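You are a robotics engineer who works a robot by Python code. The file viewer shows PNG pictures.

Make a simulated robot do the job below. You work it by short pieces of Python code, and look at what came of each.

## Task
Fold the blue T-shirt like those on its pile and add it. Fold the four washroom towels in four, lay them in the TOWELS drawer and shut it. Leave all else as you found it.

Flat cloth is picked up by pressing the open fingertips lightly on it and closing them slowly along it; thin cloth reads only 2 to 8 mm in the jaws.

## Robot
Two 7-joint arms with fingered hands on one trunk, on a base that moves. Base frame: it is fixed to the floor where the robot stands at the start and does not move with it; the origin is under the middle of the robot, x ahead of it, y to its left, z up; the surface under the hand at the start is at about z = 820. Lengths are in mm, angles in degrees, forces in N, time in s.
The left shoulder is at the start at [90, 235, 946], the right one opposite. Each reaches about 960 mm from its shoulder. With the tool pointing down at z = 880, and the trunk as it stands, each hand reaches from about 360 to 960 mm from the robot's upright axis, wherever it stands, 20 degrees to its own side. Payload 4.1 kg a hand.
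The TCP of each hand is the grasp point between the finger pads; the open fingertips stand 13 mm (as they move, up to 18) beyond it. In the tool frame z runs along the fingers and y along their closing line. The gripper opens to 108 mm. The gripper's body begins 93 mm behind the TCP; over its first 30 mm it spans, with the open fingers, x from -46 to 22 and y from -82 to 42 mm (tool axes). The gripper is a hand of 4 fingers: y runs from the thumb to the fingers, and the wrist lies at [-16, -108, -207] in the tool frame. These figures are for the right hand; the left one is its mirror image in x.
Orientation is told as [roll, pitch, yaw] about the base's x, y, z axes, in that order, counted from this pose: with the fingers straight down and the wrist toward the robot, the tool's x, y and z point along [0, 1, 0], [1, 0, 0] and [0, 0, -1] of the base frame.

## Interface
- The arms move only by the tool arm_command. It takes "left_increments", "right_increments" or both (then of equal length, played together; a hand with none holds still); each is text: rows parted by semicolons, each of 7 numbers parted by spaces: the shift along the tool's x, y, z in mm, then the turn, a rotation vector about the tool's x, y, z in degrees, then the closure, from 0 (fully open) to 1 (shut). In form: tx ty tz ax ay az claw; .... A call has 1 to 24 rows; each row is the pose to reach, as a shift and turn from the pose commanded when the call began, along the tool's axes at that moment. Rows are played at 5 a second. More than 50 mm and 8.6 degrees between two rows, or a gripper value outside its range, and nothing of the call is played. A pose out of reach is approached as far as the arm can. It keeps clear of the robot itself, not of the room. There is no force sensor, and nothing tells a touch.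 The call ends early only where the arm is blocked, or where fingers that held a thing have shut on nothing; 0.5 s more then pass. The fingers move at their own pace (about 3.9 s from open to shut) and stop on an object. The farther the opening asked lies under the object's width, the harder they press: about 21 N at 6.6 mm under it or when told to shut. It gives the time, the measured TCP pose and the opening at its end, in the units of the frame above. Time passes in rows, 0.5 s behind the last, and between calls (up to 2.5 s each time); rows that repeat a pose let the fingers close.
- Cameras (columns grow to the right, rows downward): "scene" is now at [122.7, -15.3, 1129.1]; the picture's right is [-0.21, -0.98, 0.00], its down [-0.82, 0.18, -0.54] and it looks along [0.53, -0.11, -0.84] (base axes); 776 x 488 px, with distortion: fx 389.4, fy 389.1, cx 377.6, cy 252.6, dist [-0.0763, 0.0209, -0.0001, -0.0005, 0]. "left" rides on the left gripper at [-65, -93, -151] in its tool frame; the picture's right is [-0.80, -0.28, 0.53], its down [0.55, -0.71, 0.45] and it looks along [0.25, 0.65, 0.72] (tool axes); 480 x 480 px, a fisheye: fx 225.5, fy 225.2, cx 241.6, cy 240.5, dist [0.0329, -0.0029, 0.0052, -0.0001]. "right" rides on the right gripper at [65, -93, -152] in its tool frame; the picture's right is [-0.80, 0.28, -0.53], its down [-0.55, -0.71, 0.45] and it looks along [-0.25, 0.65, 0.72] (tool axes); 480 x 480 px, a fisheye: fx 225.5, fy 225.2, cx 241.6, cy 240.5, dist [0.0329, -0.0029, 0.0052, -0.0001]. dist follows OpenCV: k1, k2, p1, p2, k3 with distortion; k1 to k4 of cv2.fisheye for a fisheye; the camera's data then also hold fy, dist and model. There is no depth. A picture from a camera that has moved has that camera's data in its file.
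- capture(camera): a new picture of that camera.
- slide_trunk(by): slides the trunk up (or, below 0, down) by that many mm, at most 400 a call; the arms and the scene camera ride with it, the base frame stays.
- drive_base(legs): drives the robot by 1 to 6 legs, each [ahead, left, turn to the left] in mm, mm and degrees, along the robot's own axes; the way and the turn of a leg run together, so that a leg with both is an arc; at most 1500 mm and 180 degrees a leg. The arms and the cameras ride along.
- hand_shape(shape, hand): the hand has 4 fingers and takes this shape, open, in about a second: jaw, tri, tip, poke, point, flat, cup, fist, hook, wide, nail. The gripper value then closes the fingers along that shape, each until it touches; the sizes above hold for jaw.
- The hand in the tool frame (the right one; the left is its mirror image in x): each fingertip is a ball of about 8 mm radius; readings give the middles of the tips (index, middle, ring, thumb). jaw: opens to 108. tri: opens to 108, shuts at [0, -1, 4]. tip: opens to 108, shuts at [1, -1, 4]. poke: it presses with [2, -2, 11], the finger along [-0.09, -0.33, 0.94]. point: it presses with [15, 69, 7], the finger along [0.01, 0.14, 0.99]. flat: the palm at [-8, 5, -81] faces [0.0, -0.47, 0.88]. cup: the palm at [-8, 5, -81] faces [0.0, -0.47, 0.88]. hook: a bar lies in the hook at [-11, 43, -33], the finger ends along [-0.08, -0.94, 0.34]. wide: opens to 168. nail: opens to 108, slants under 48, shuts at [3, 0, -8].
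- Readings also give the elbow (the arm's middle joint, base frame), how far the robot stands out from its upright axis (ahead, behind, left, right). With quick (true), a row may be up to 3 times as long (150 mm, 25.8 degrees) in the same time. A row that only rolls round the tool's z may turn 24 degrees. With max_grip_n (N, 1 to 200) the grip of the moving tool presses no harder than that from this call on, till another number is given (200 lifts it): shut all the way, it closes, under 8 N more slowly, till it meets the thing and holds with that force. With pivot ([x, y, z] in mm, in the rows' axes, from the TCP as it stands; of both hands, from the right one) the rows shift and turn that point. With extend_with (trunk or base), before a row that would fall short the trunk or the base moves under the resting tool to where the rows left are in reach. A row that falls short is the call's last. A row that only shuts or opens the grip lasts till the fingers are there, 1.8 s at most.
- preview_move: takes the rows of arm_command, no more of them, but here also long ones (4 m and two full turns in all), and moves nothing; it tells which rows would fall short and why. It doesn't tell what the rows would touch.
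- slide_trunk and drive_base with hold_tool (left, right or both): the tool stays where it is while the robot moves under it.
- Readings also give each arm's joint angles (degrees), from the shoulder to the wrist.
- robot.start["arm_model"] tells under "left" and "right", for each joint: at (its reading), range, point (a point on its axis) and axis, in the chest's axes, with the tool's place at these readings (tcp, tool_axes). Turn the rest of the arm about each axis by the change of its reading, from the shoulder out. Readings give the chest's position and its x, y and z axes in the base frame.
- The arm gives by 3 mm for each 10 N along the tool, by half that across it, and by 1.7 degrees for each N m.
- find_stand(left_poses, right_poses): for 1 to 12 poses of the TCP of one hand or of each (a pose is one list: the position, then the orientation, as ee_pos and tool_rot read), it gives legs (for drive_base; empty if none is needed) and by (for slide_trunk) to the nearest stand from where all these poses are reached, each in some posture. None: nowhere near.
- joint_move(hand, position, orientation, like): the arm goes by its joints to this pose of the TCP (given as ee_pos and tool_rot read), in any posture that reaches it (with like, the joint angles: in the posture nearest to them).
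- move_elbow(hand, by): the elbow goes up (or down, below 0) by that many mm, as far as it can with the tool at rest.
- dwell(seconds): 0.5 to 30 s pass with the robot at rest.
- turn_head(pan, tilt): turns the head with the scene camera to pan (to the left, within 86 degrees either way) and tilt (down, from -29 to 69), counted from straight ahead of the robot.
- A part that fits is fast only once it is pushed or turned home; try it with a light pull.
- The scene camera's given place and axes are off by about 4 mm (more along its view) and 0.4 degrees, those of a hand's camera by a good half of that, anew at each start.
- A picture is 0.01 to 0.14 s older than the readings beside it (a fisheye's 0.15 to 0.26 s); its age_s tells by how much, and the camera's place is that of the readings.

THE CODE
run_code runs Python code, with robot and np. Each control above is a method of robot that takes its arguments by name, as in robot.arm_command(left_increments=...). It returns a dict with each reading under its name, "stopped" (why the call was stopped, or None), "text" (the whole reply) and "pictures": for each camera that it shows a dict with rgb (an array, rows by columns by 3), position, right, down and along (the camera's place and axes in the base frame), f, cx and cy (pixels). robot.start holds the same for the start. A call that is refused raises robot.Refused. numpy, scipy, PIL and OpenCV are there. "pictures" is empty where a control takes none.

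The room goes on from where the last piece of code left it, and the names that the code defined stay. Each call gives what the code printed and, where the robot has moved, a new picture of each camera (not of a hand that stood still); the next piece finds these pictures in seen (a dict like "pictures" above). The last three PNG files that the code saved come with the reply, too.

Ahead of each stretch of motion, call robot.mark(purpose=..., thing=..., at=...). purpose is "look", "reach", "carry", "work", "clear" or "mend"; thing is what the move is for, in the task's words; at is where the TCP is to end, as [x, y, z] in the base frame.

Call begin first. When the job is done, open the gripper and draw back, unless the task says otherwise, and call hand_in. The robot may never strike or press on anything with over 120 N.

Request:
begin()

```text
The code runs in /workdir/runs/start0.
time_s: 0.0
left_ee_pos: [582.1, 239.9, 898.9]
left_tool_rot: [0.0, 0.1, 0.0]
left_grip_width: 107.6
left_shape: jaw
left_fingertips: [[-8.5, 61.0, 3.7], [10.4, 61.9, 4.0], [27.8, 62.6, -0.2], [7.1, -60.4, 1.9]]
left_joint angles: [67.0, 69.1, -37.2, 131.5, 70.1, -97.7, 70.4]
left_elbow: [331.0, 534.0, 961.0]
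right_ee_pos: [536.7, -340.0, 850.4]
right_tool_rot: [0.0, 0.1, 0.0]
right_grip_width: 108.0
right_shape: jaw
right_fingertips: [[9.0, 61.2, 5.1], [-9.9, 61.9, 4.0], [-27.8, 61.9, 0.1], [-7.1, -60.0, 1.9]]
right_joint angles: [45.5, 83.8, -18.2, 115.8, -103.5, 84.3, -139.1]
right_elbow: [221.0, -596.0, 955.0]
trunk travel left (down, up): [-440.0, 500.0]
robot x, y, heading: [0.2, 1.3, -0.1]
stands out: [660.0, 290.0, 610.0, 670.0]
chest position: [3.3, -0.4, 933.5]
chest axes: [[1.0, 0.0, -0.0035], [0.0, 1.0, 0.0005], [0.0035, -0.0005, 1.0]]
head pan, tilt: [-12.1, 57.3]
at 0 s; pictures: scene, right, left
```

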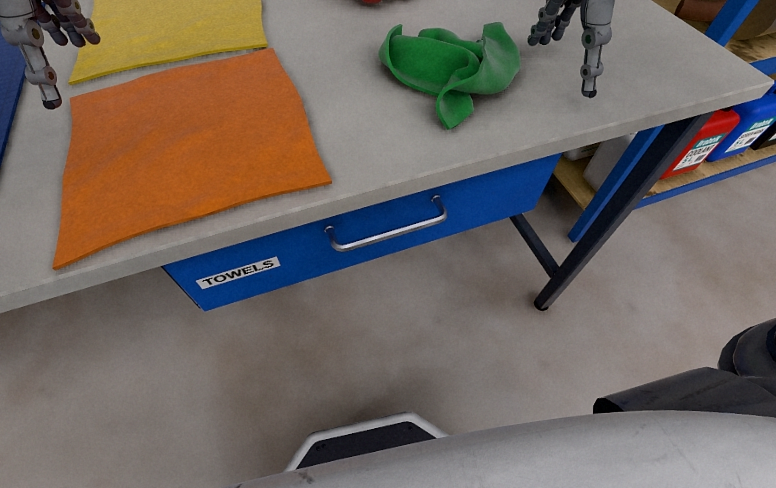

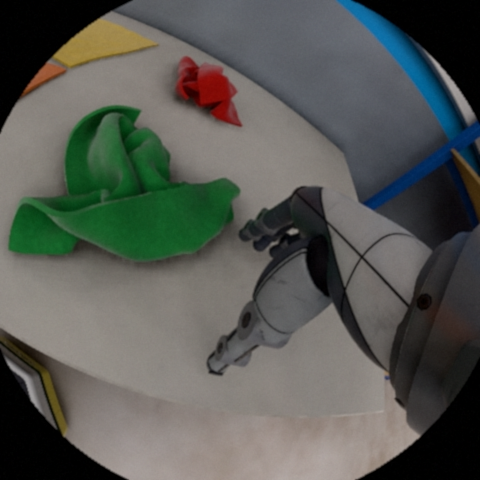

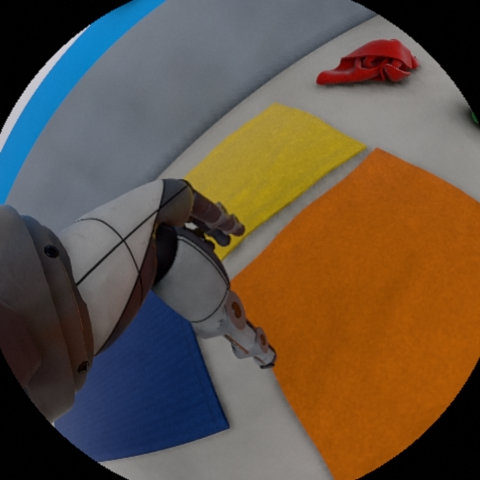

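```python
import numpy as np, cv2, json
from PIL import Image
print(robot.start.keys())
print({k:(v if k!='rgb' else v.shape) for k,v in robot.start['pictures']['scene'].items()})
print(robot.start['arm_model'])
pics={}
def save(p,name,scale=1):
    im=Image.fromarray(p['rgb'])
    if scale!=1: im=im.resize((int(im.width*scale),int(im.height*scale)),Image.LANCZOS)
    im.save(name)
pics['s0']=robot.start['pictures']['scene']
pics['l0']=robot.start['pictures']['left']
pics['r0']=robot.start['pictures']['right']
robot.mark(purpose="look",thing="bench with T-shirt and towels",at=[582,240,899])
r=robot.turn_head(pan=-5,tilt=30)
print(r['text'])
pics['s1']=r['pictures']['scene'] if r['pictures'] else robot.capture(camera='scene')['pictures']['scene']
save(pics['s1'],'a.png',2)
r=robot.turn_head(pan=42,tilt=30)
pics['s2']=r['pictures']['scene'] if r['pictures'] else robot.capture(camera='scene')['pictures']['scene']
save(pics['s2'],'b.png',2)
```

```text
dict_keys(['stopped', 'text', 'time_s', 'left_ee_pos', 'left_tool_rot', 'left_grip_width', 'left_shape', 'left_fingertips', 'left_joint angles', 'left_elbow', 'right_ee_pos', 'right_tool_rot', 'right_grip_width', 'right_shape', 'right_fingertips', 'right_joint angles', 'right_elbow', 'trunk travel left (down, up)', 'robot x, y, heading', 'stands out', 'chest position', 'chest axes', 'head pan, tilt', 'pictures', 'arm_model'])
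{'position': array([ 122.7,  -15.3, 1129.1]), 'right': array([-2.104e-01, -9.776e-01,  3.000e-04]), 'down': array([-0.8242,  0.1772, -0.5379]), 'along': array([ 0.5258, -0.1134, -0.843 ]), 'f': 389.4, 'cx': 377.6, 'cy': 252.6, 'fy': 389.1, 'dist': array([-0.0763,  0.0209, -0.0001, -0.0005,  0.    ]), 'model': 'radial', 'age_s': 0.046, 'rgb': (488, 776, 3)}
{'left': {'at': [67.04, 69.11, -37.22, 131.48, 70.13, -97.65, 70.37], 'range': [[-66.0, 170.0], [-23.0, 147.0], [-147.0, 147.0], [2.0, 144.0], [-164.0, 164.0], [-115.0, 115.0], [-172.0, 172.0]], 'point': [[66.7, 166.1, 0.5], [86.7, 235.8, 13.2], [151.9, 330.3, 13.7], [327.7, 534.6, 28.0], [376.2, 444.6, 69.3], [466.3, 257.0, 175.8], [499.7, 257.0, 132.1]], 'axis': [[0.001, -0.9555, -0.2951], [0.387, -0.2717, 0.8811], [-0.5679, -0.8231, -0.0044], [0.3444, -0.2327, -0.9095], [-0.184, 0.9333, -0.3085], [-0.7488, -0.3364, -0.5712], [-0.6066, 0.0005, 0.795]], 'slides': [False, False, False, False, False, False, False], 'tcp': [575.8, 240.7, -30.5], 'tool_axes': [[-0.0001, 1.0, -0.0007], [1.0, 0.0001, 0.0061], [0.0061, -0.0007, -1.0]]}, 'right': {'at': [45.53, 83.81, -18.16, 115.81, -103.49, 84.35, -139.14], 'range': [[-66.0, 170.0], [-23.0, 147.0], [-147.0, 147.0], [2.0, 144.0], [-164.0, 164.0], [-115.0, 115.0], [-172.0, 172.0]], 'point': [[66.7, -165.2, 0.6], [82.2, -236.9, 6.9], [114.7, -347.1, 7.7], [218.0, -595.9, 23.0], [307.5, -550.8, 68.9], [421.4, -355.3, 127.7], [454.7, -355.3, 84.0]], 'axis': [[-0.001, -0.9552, 0.296], [-0.6982, -0.2112, -0.6841], [0.2831, -0.9591, 0.0071], [-0.4072, -0.1135, 0.9063], [0.6584, 0.6512, 0.3774], [-0.5205, 0.7562, -0.3966], [0.6058, -0.0003, -0.7956]], 'slides': [False, False, False, False, False, False, False], 'tcp': [530.7, -339.2, -78.7], 'tool_axes': [[-0.0001, 1.0, -0.0004], [1.0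, 0.0001, 0.005], [0.005, -0.0004, -1.0]]}}
time_s: 1.3
left_ee_pos: [582.1, 239.7, 899.1]
left_tool_rot: [0.0, 0.1, 0.0]
left_grip_width: 107.6
left_shape: jaw
left_fingertips: [[-8.5, 61.0, 3.7], [10.4, 61.9, 4.0], [27.8, 62.6, -0.2], [7.1, -60.4, 1.9]]
left_joint angles: [67.1, 69.1, -37.3, 131.4, 70.2, -97.7, 70.4]
left_elbow: [331.0, 534.0, 961.0]
right_ee_pos: [536.6, -340.1, 850.5]
right_tool_rot: [0.1, 0.2, 0.0]
right_grip_width: 108.0
right_shape: jaw
right_fingertips: [[9.0, 61.2, 5.1], [-9.9, 61.9, 4.0], [-27.8, 61.9, 0.1], [-7.1, -60.0, 1.9]]
right_joint angles: [45.5, 83.8, -18.2, 115.8, -103.4, 84.4, -139.2]
right_elbow: [221.0, -596.0, 955.0]
trunk travel left (down, up): [-440.0, 500.0]
robot x, y, heading: [0.2, 1.3, -0.1]
stands out: [660.0, 290.0, 610.0, 670.0]
chest position: [3.3, -0.4, 933.5]
chest axes: [[1.0, 0.0, -0.0035], [0.0, 1.0, 0.0005], [0.0035, -0.0005, 1.0]]
head pan, tilt: [-5.1, 30.1]
at 3 s; pictures: scene, a.png, b.png
```

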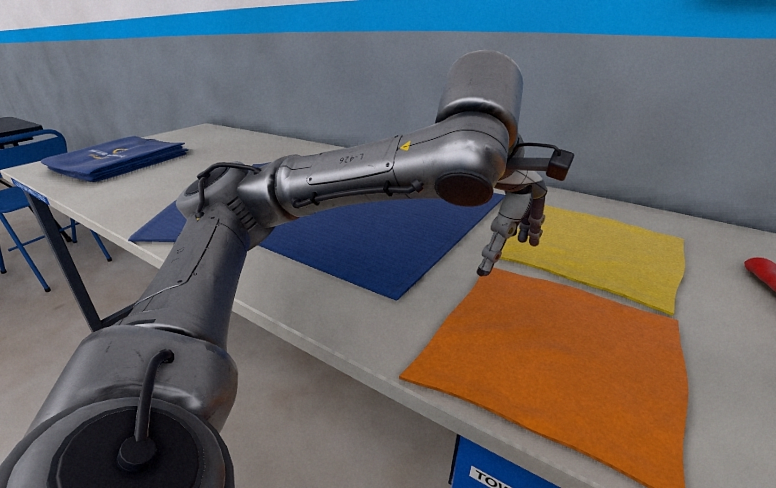

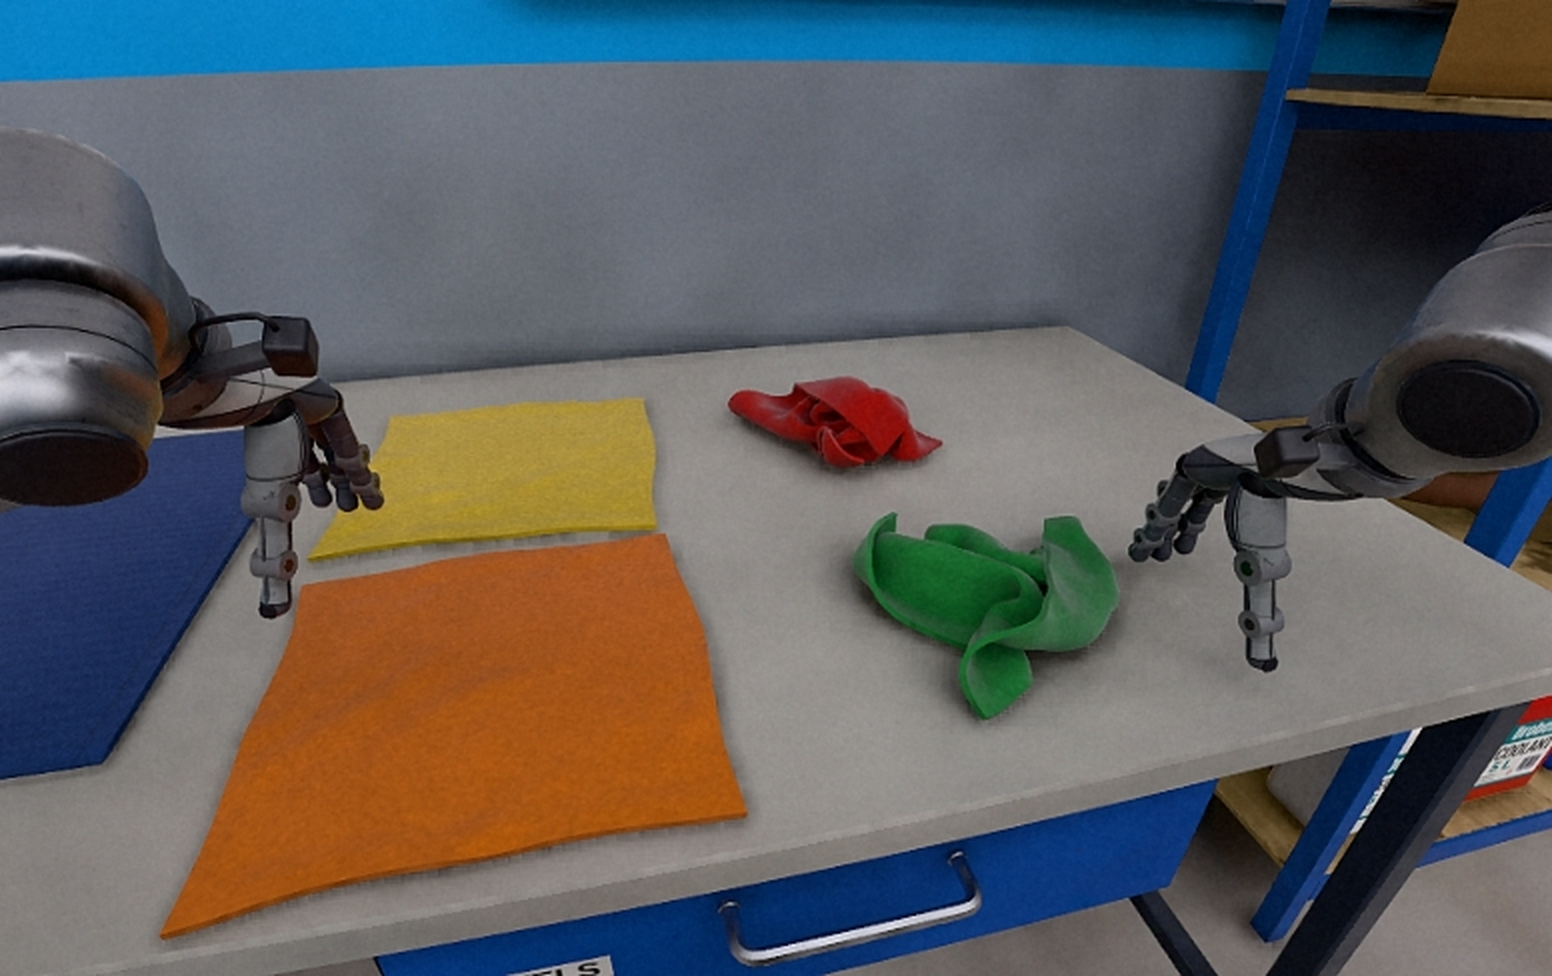

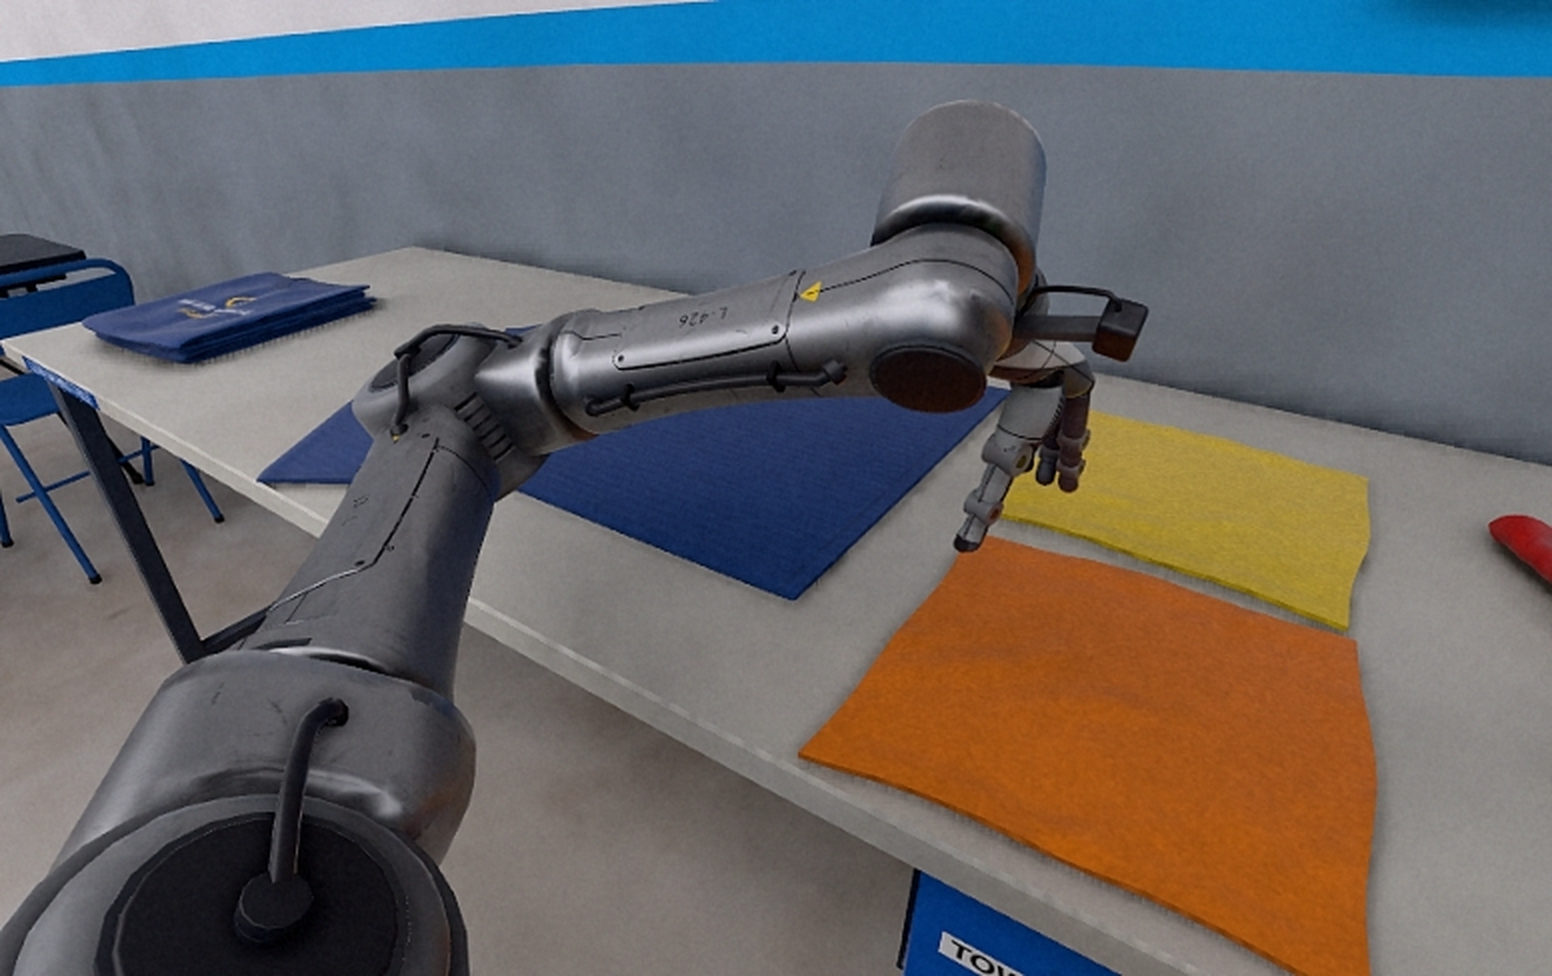

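```python
def cam_R(p):
    R=np.array([p['right'],p['down'],p['along']],float)
    u,s,vt=np.linalg.svd(R); return u@vt
def proj(p,P):
    P=np.atleast_2d(np.array(P,float)); c=(P-p['position'])@cam_R(p).T
    d=p['dist']; fx=p['f']; fy=p.get('fy',fx)
    if p['model']=='radial':
        z=np.where(c[:,2]>1e-3,c[:,2],np.nan)
        x=c[:,0]/z; y=c[:,1]/z; r2=x*x+y*y
        k=1+d[0]*r2+d[1]*r2*r2+d[4]*r2**3
        xd=x*k+2*d[2]*x*y+d[3]*(r2+2*x*x); yd=y*k+d[2]*(r2+2*y*y)+2*d[3]*x*y
        bad=r2>2.2
        xd[bad]=np.nan
    else:
        rr=np.hypot(c[:,0],c[:,1])+1e-9; th=np.arctan2(rr,c[:,2])
        td=th*(1+d[0]*th**2+d[1]*th**4+d[2]*th**6+d[3]*th**8)
        xd=c[:,0]/rr*td; yd=c[:,1]/rr*td
        xd[th>1.25]=np.nan
    return np.stack([fx*xd+p['cx'],fy*yd+p['cy']],1)
def ray(p,uv):
    uv=np.atleast_2d(np.array(uv,float)); K=np.array([[p['f'],0,p['cx']],[0,p.get('fy',p['f']),p['cy']],[0,0,1]])
    if p['model']=='radial':
        n=cv2.undistortPointsIter(uv.reshape(-1,1,2),K,np.array(p['dist'],float),None,None,(cv2.TERM_CRITERIA_COUNT|cv2.TERM_CRITERIA_EPS,50,1e-9)).reshape(-1,2)
    else:
        n=cv2.fisheye.undistortPoints(uv.reshape(-1,1,2),K,np.array(p['dist'],float)[:4]).reshape(-1,2)
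    v=np.c_[n,np.ones(len(n))]@cam_R(p)
    return v/np.linalg.norm(v,axis=1,keepdims=True)
def bp(p,uv,z=820):
    v=ray(p,uv); t=(z-p['position'][2])/v[:,2]
    return p['position']+v*t[:,None]
def tri(obs):
    A=np.zeros((3,3));b=np.zeros(3)
    for p,uv in obs:
        v=ray(p,uv)[0]; M=np.eye(3)-np.outer(v,v); A+=M; b+=M@p['position']
    X=np.linalg.solve(A,b)
    res=[float(np.linalg.norm(np.cross(X-p['position'],ray(p,uv)[0]))) for p,uv in obs]
    return X.round(1),np.round(res,1)
def ortho(p,xr,yr,z=820,s=1.0,grid=100,name=None):
    xs=np.arange(xr[1],xr[0],-1/s); ys=np.arange(yr[1],yr[0],-1/s)
    X,Y=np.meshgrid(xs,ys,indexing='ij')
    uv=proj(p,np.c_[X.ravel(),Y.ravel(),np.full(X.size,z)])
    uv=np.nan_to_num(uv,nan=-100).astype(np.float32)
    im=cv2.remap(p['rgb'],uv[:,0].reshape(X.shape),uv[:,1].reshape(X.shape),cv2.INTER_CUBIC)
    im=np.ascontiguousarray(im)
    if grid:
        ov=im.copy()
        for x in range(int(np.ceil(xr[0]/grid)*grid),int(xr[1])+1,grid):
            r_=int(round((xr[1]-x)*s)); cv2.line(ov,(0,r_),(im.shape[1],r_),(255,255,255),1)
        for y in range(int(np.ceil(yr[0]/grid)*grid),int(yr[1])+1,grid):
            c_=int(round((yr[1]-y)*s)); cv2.line(ov,(c_,0),(c_,im.shape[0]),(255,255,255),1)
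        im=cv2.addWeighted(ov,0.3,im,0.7,0)
        for x in range(int(np.ceil(xr[0]/grid)*grid),int(xr[1])+1,grid):
            r_=int(round((xr[1]-x)*s)); cv2.putText(im,str(x),(2,r_-2),cv2.FONT_HERSHEY_SIMPLEX,0.45,(255,255,255),1,cv2.LINE_AA)
        for y in range(int(np.ceil(yr[0]/grid)*grid),int(yr[1])+1,grid):
            c_=int(round((yr[1]-y)*s)); cv2.putText(im,str(y),(c_+2,12),cv2.FONT_HERSHEY_SIMPLEX,0.45,(255,255,255),1,cv2.LINE_AA)
    if name: Image.fromarray(im).save(name)
    return im
def crop(p,box,scale,name,gamma=1.0):
    a=p['rgb'][box[1]:box[3],box[0]:box[2]]
    a=(255*(a/255.)**gamma).astype(np.uint8)
    Image.fromarray(a).resize((int(a.shape[1]*scale),int(a.shape[0]*scale)),Image.LANCZOS).save(name)
ortho(pics['s1'],(250,1200),(-900,600),name='a.png')
ortho(pics['s2'],(250,1200),(0,1700),name='b.png')
crop(pics['s2'],(0,100,240,240),6,'c.png',0.7)
# check table height by triangulation
print(tri([(pics['s0'],(331,182)),(pics['s1'],(373,407))]))
print(tri([(pics['s0'],(273,48)),(pics['l0'],(377,148))]))
print(tri([(pics['s1'],(52,381)),(pics['l0'],(229,428)),(pics['s2'],(397,299))]))
```

```text
(array([420.7, -27.7, 812.5]), array([0.4, 0.4]))
(array([699.2,  18.6, 818.6]), array([0.4, 0.4]))
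(array([475.2, 344.9, 824.8]), array([3.9, 3. , 2.1]))
at 3 s; pictures: a.png, b.png, c.png
```

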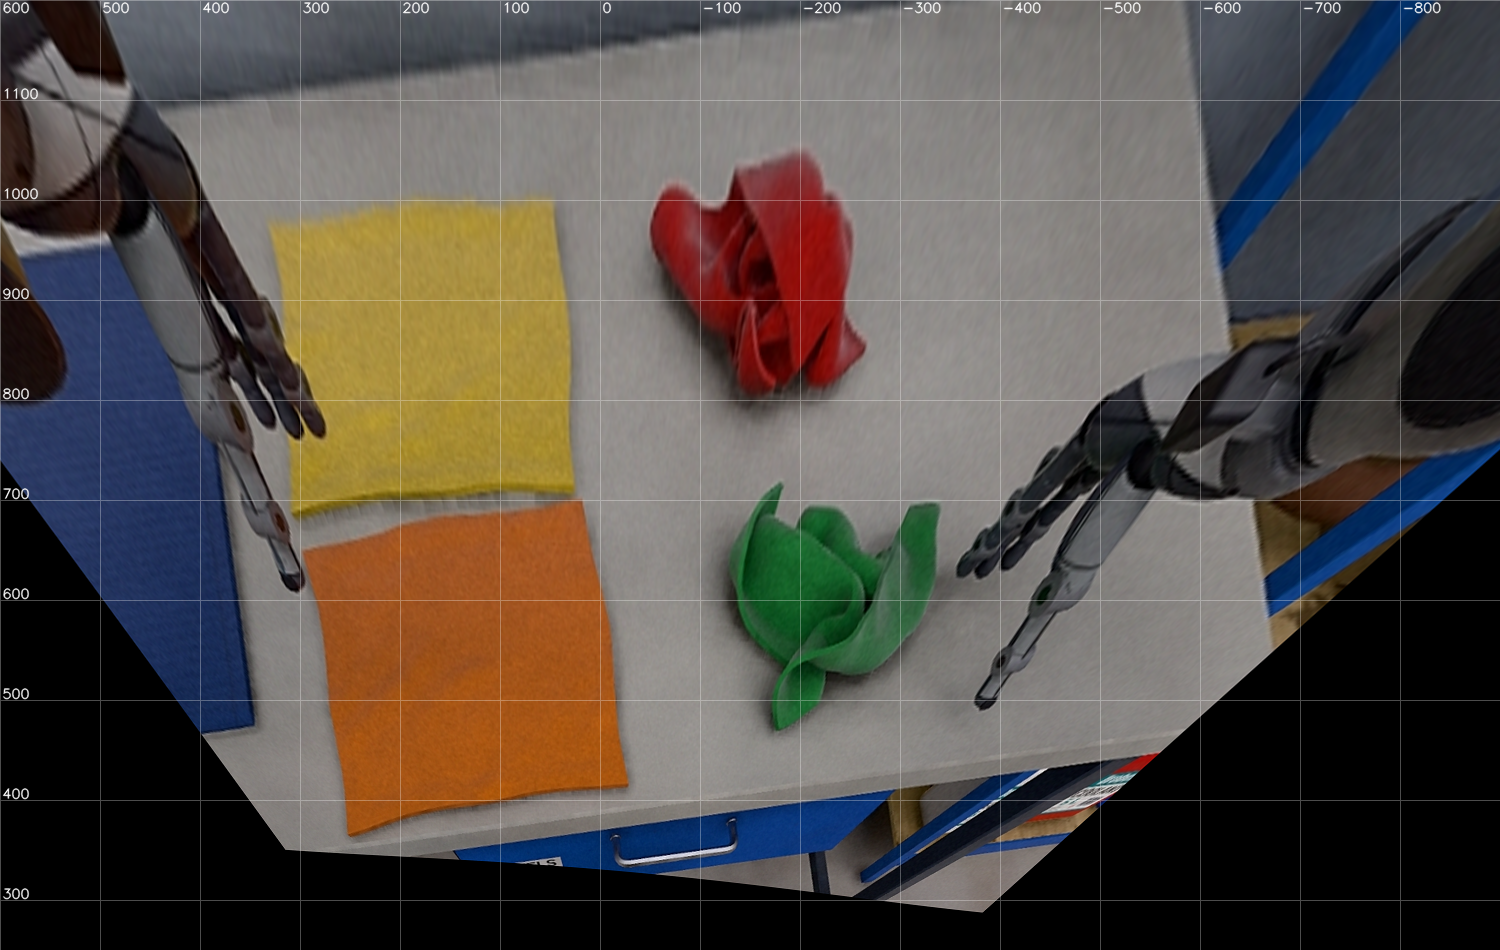

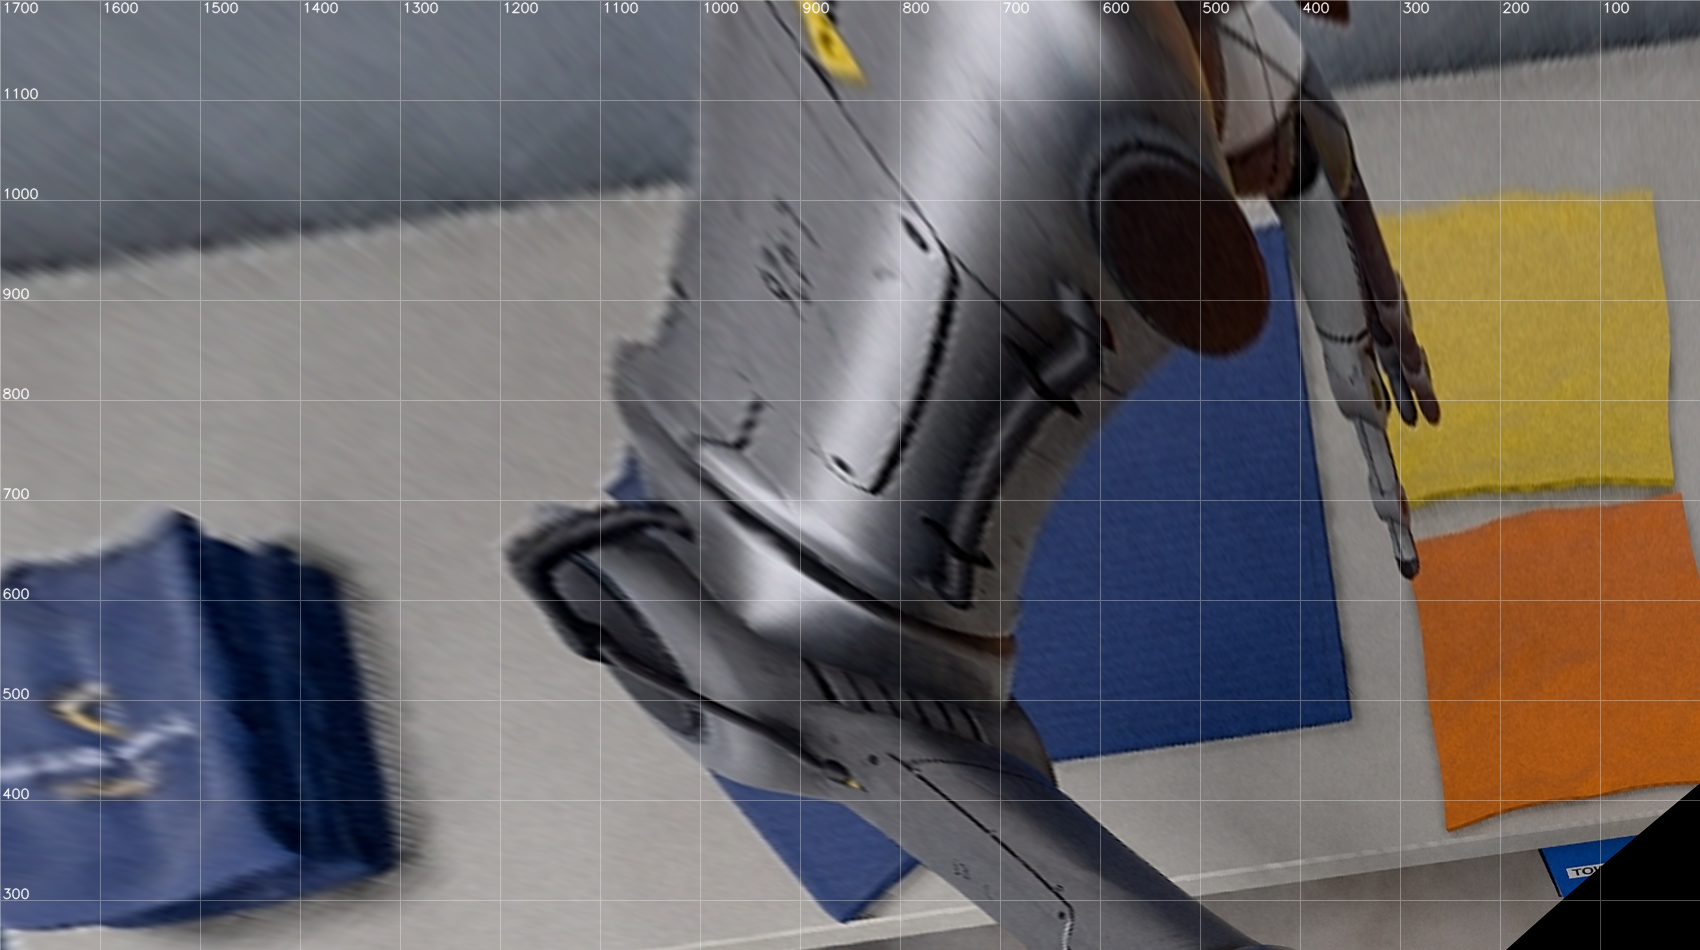

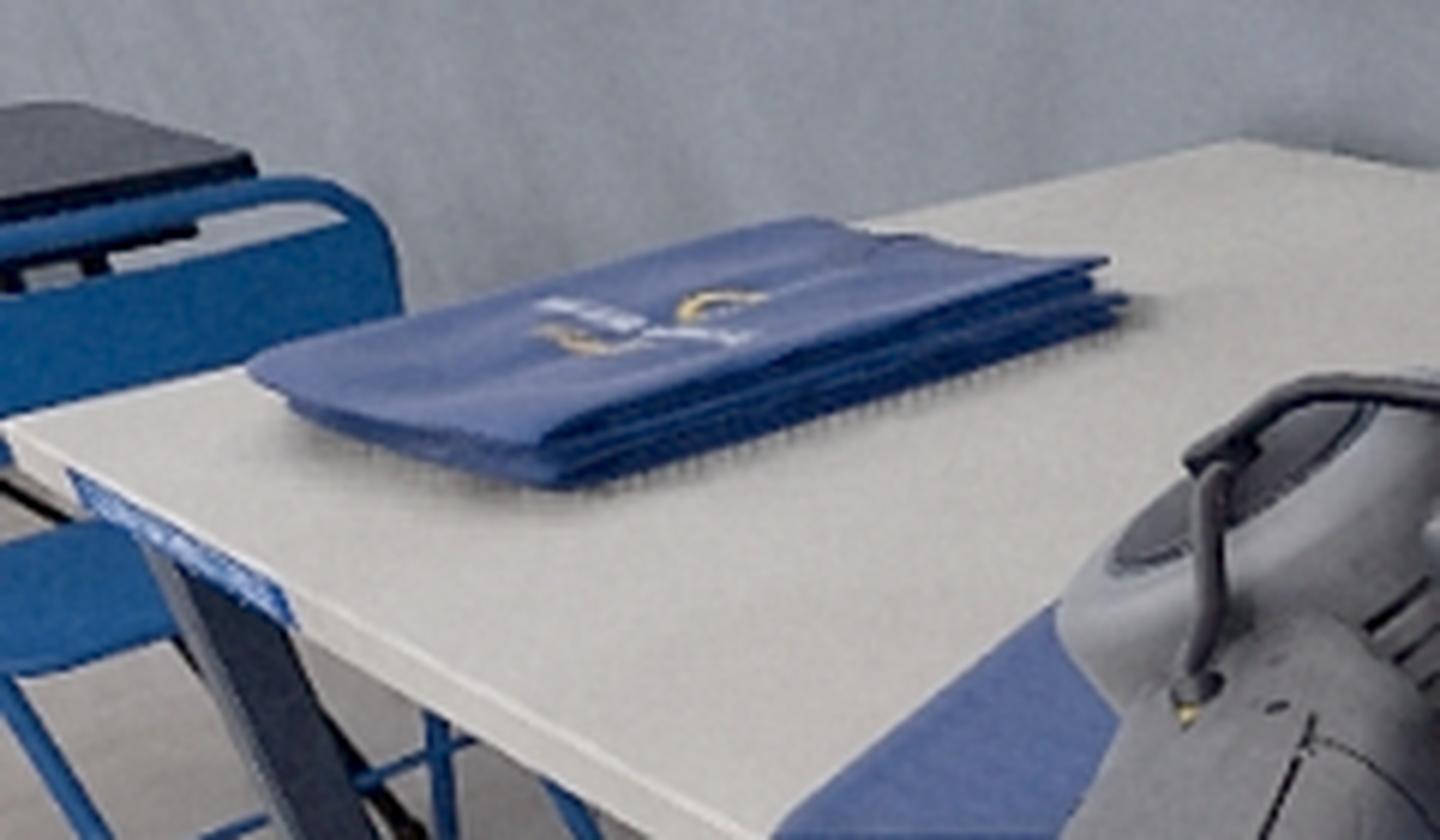

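```python
def look(pan,tilt,key=None):
    r=robot.turn_head(pan=pan,tilt=tilt)
    p=r['pictures']['scene'] if r['pictures'] else robot.capture(camera='scene')['pictures']['scene']
    if key: pics[key]=p
    return p
robot.mark(purpose="look",thing="way along the bench to the T-shirt",at=[582,240,899])
p=look(85,30,'s3'); save(p,'a.png',1.5)
p=look(0,-5,'s4'); save(p,'b.png',1.5)
```

```text
at 6 s; pictures: scene, a.png, b.png
```

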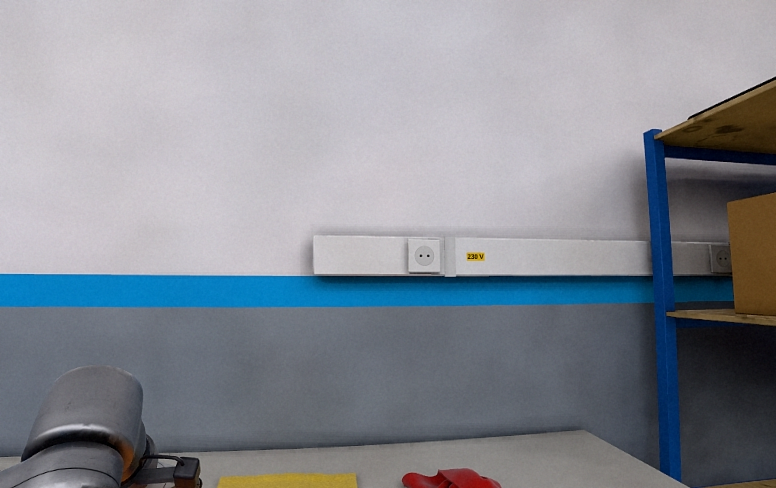

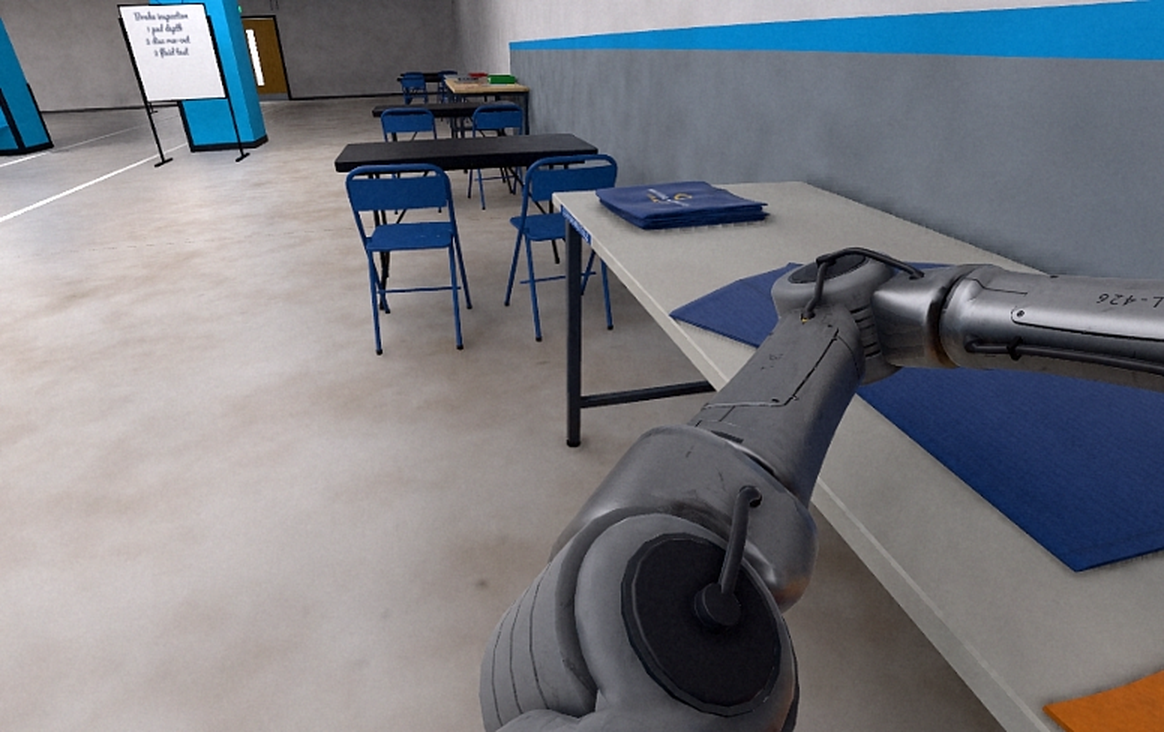

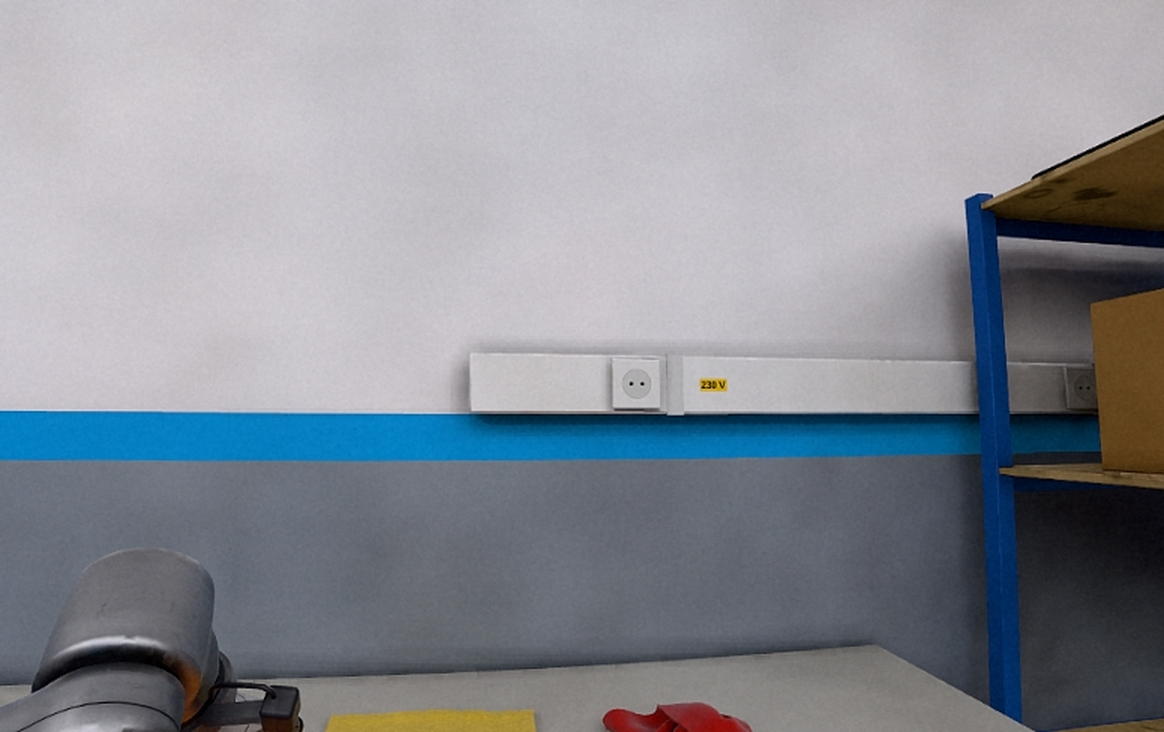

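```python
crop(pics['s0'],(0,60,776,330),2,'a.png')
for k,uv in [('s0',(0,299)),('s0',(400,180)),('s0',(772,82)),('s3',(370,130)),('s3',(537,121)),('s1',(535,163))]:
    print(k,uv,bp(pics[k],uv,818).round(0))
for z in (150,250,300,400):
    print(z,bp(pics['s0'],[(312,433),(410,412),(445,436)],z).round(0))
print(tri([(pics['s0'],(541,309)),(pics['s1'],(600,520))]))
print(bp(pics['s0'],(541,309),0),bp(pics['s3'],(382,296),0))
```

```text
s0 (0, 299) [[340. 297. 818.]]
s0 (400, 180) [[ 403. -100.  818.]]
s0 (772, 82) [[ 484. -679.  818.]]
s3 (370, 130) [[ 169. 1674.  818.]]
s3 (537, 121) [[ 934. 1809.  818.]]
s1 (535, 163) [[1236. -584.  818.]]
150 [[ 277.  108.  150.]
 [ 275. -128.  150.]
 [ 205. -194.  150.]]
250 [[ 261.   95.  250.]
 [ 259. -116.  250.]
 [ 197. -176.  250.]]
300 [[ 253.   89.  300.]
 [ 252. -110.  300.]
 [ 192. -167.  300.]]
400 [[ 238.   76.  400.]
 [ 236.  -99.  400.]
 [ 184. -148.  400.]]
(array([-131.9,  393.7, 1875.6]), array([1., 1.]))
[[ 508.21968318 -632.40240055    0.        ]] [[ 218.09562233 1665.38761014    0.        ]]
at 6 s; pictures: a.png
```

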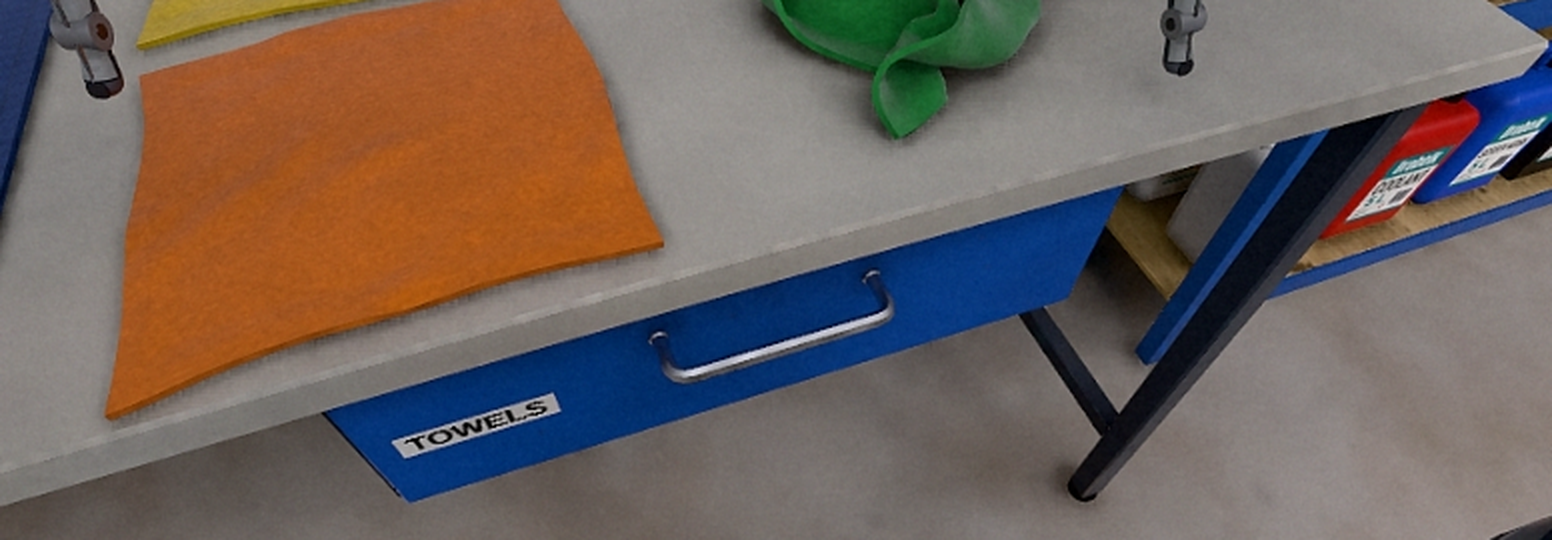

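```python
TH=np.radians(7.7); C,S=np.cos(TH),np.sin(TH)
RT=np.array([[C,-S,0],[S,C,0],[0,0,1]])   # bench -> base
def B(p): return RT@np.array(p,float)
def T(p): return np.array(p,float)@RT
def tbp(p,uv,z=820): return T(bp(p,uv,z)).round(0)
def tortho(p,ur,vr,z=820,s=1.0,grid=100,name=None,gamma=1.0):
    q=dict(p); 
    for k in ('position','right','down','along'): q[k]=T(p[k])
    if gamma!=1.0: q['rgb']=(255*(p['rgb']/255.)**gamma).astype(np.uint8)
    return ortho(q,ur,vr,z,s,grid,name)
ST={}
def upd(r):
    for k,v in r.items():
        if k not in('pictures','text'): ST[k]=v
    return r
upd(robot.start)
def status():
    for h in('left','right'):
        print(h,'uvz',T(ST[h+'_ee_pos']).round(1),'rot',ST[h+'_tool_rot'],'w',ST[h+'_grip_width'],'q',np.round(ST[h+'_joint angles']),'elb',T(ST[h+'_elbow']).round(0))
    b=ST['robot x, y, heading']; print('base uv',T([b[0],b[1],0])[:2].round(0),'hd',b[2],'chest z',ST['chest position'][2],'t',ST['time_s'],'stopped',ST['stopped'])
def leg_to(u,v,hd=7.7):
    b=ST['robot x, y, heading']; h=np.radians(b[2]); d=B([u,v,0])[:2]-np.array(b[:2]); dt=np.radians(hd-b[2])
    a=h+dt/2; k=1 if abs(dt)<1e-4 else (dt/2)/np.sin(dt/2)
    return [float(k*(np.cos(a)*d[0]+np.sin(a)*d[1])),float(k*(-np.sin(a)*d[0]+np.cos(a)*d[1])),float(np.degrees(dt))]
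def mark(purpose,thing,uvz): robot.mark(purpose=purpose,thing=thing,at=[float(x) for x in B(uvz).round(0)])
mark('reach','blue T-shirt',[700,940,1180])
upd(robot.slide_trunk(by=280))
r=upd(robot.drive_base(legs=[leg_to(100,700)]))
status()
p=look(0,45,'t1')
tortho(p,(350,1200),(100,1500),name='a.png',gamma=0.7)
```

```text
left uvz [ 678.1  947.3 1178.7] rot [0.0, 0.1, 8.1] w 107.6 q [ 67.  69. -37. 132.  70. -98.  70.] elb [ 425. 1240. 1240.]
right uvz [ 636.3  367.3 1130.7] rot [0.0, 0.2, 8.1] w 108.0 q [  45.   84.  -18.  116. -103.   84. -139.] elb [ 322.  109. 1236.]
base uv [ 98. 703.] hd 8.1 chest z 1213.9 t 14.7 stopped None
at 16 s; pictures: scene, right, left, a.png
```

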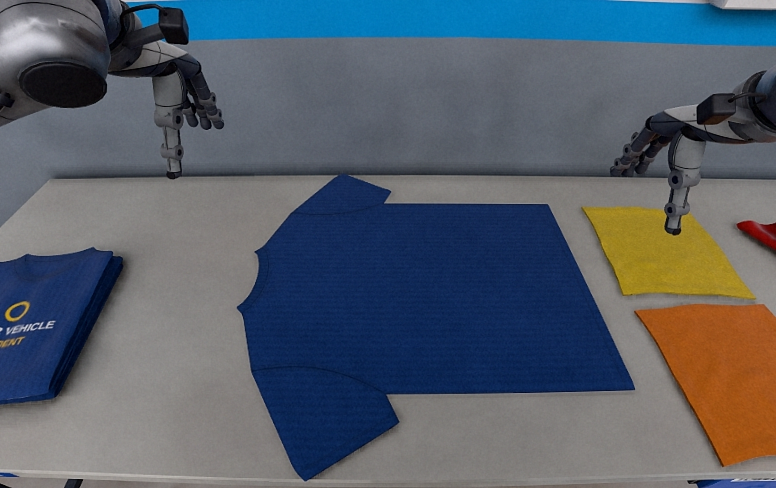

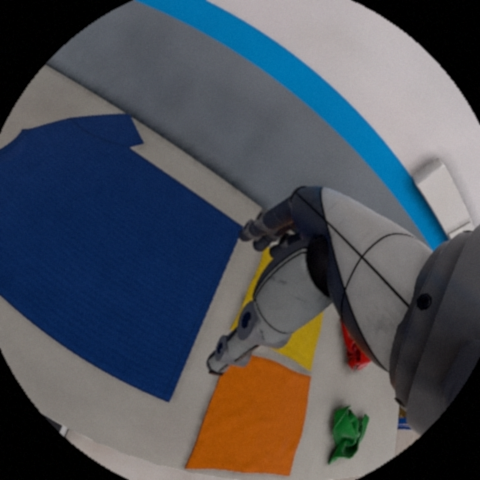

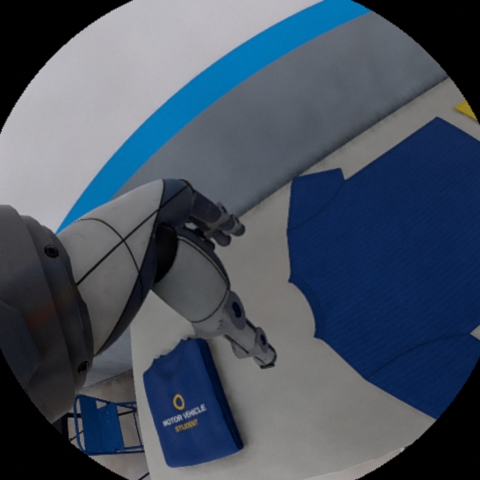

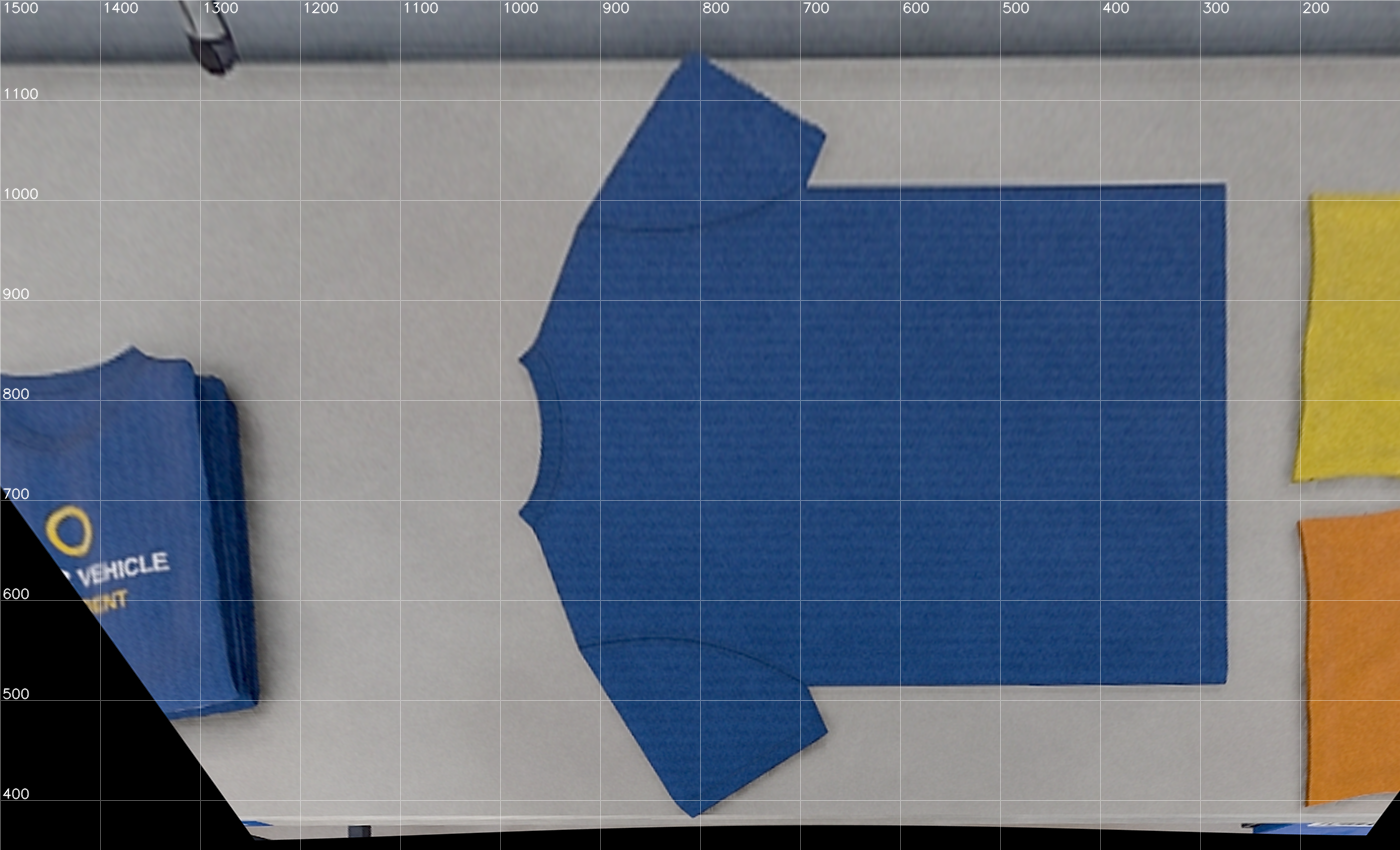

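```python
pics['l1']=seen['left']; pics['r1']=seen['right']
mark('look','pile of T-shirts',[678,947,1179])
p=look(42,50,'t2')
crop(p,(180,60,560,340),4,'a.png',0.6)
tortho(p,(350,950),(1100,1700),z=860,s=1.6,name='b.png',gamma=0.6,grid=50)
crop(pics['l1'],(120,320,280,480),6,'c.png',0.6)
```

```text
at 18 s; pictures: scene, a.png, b.png, c.png
```

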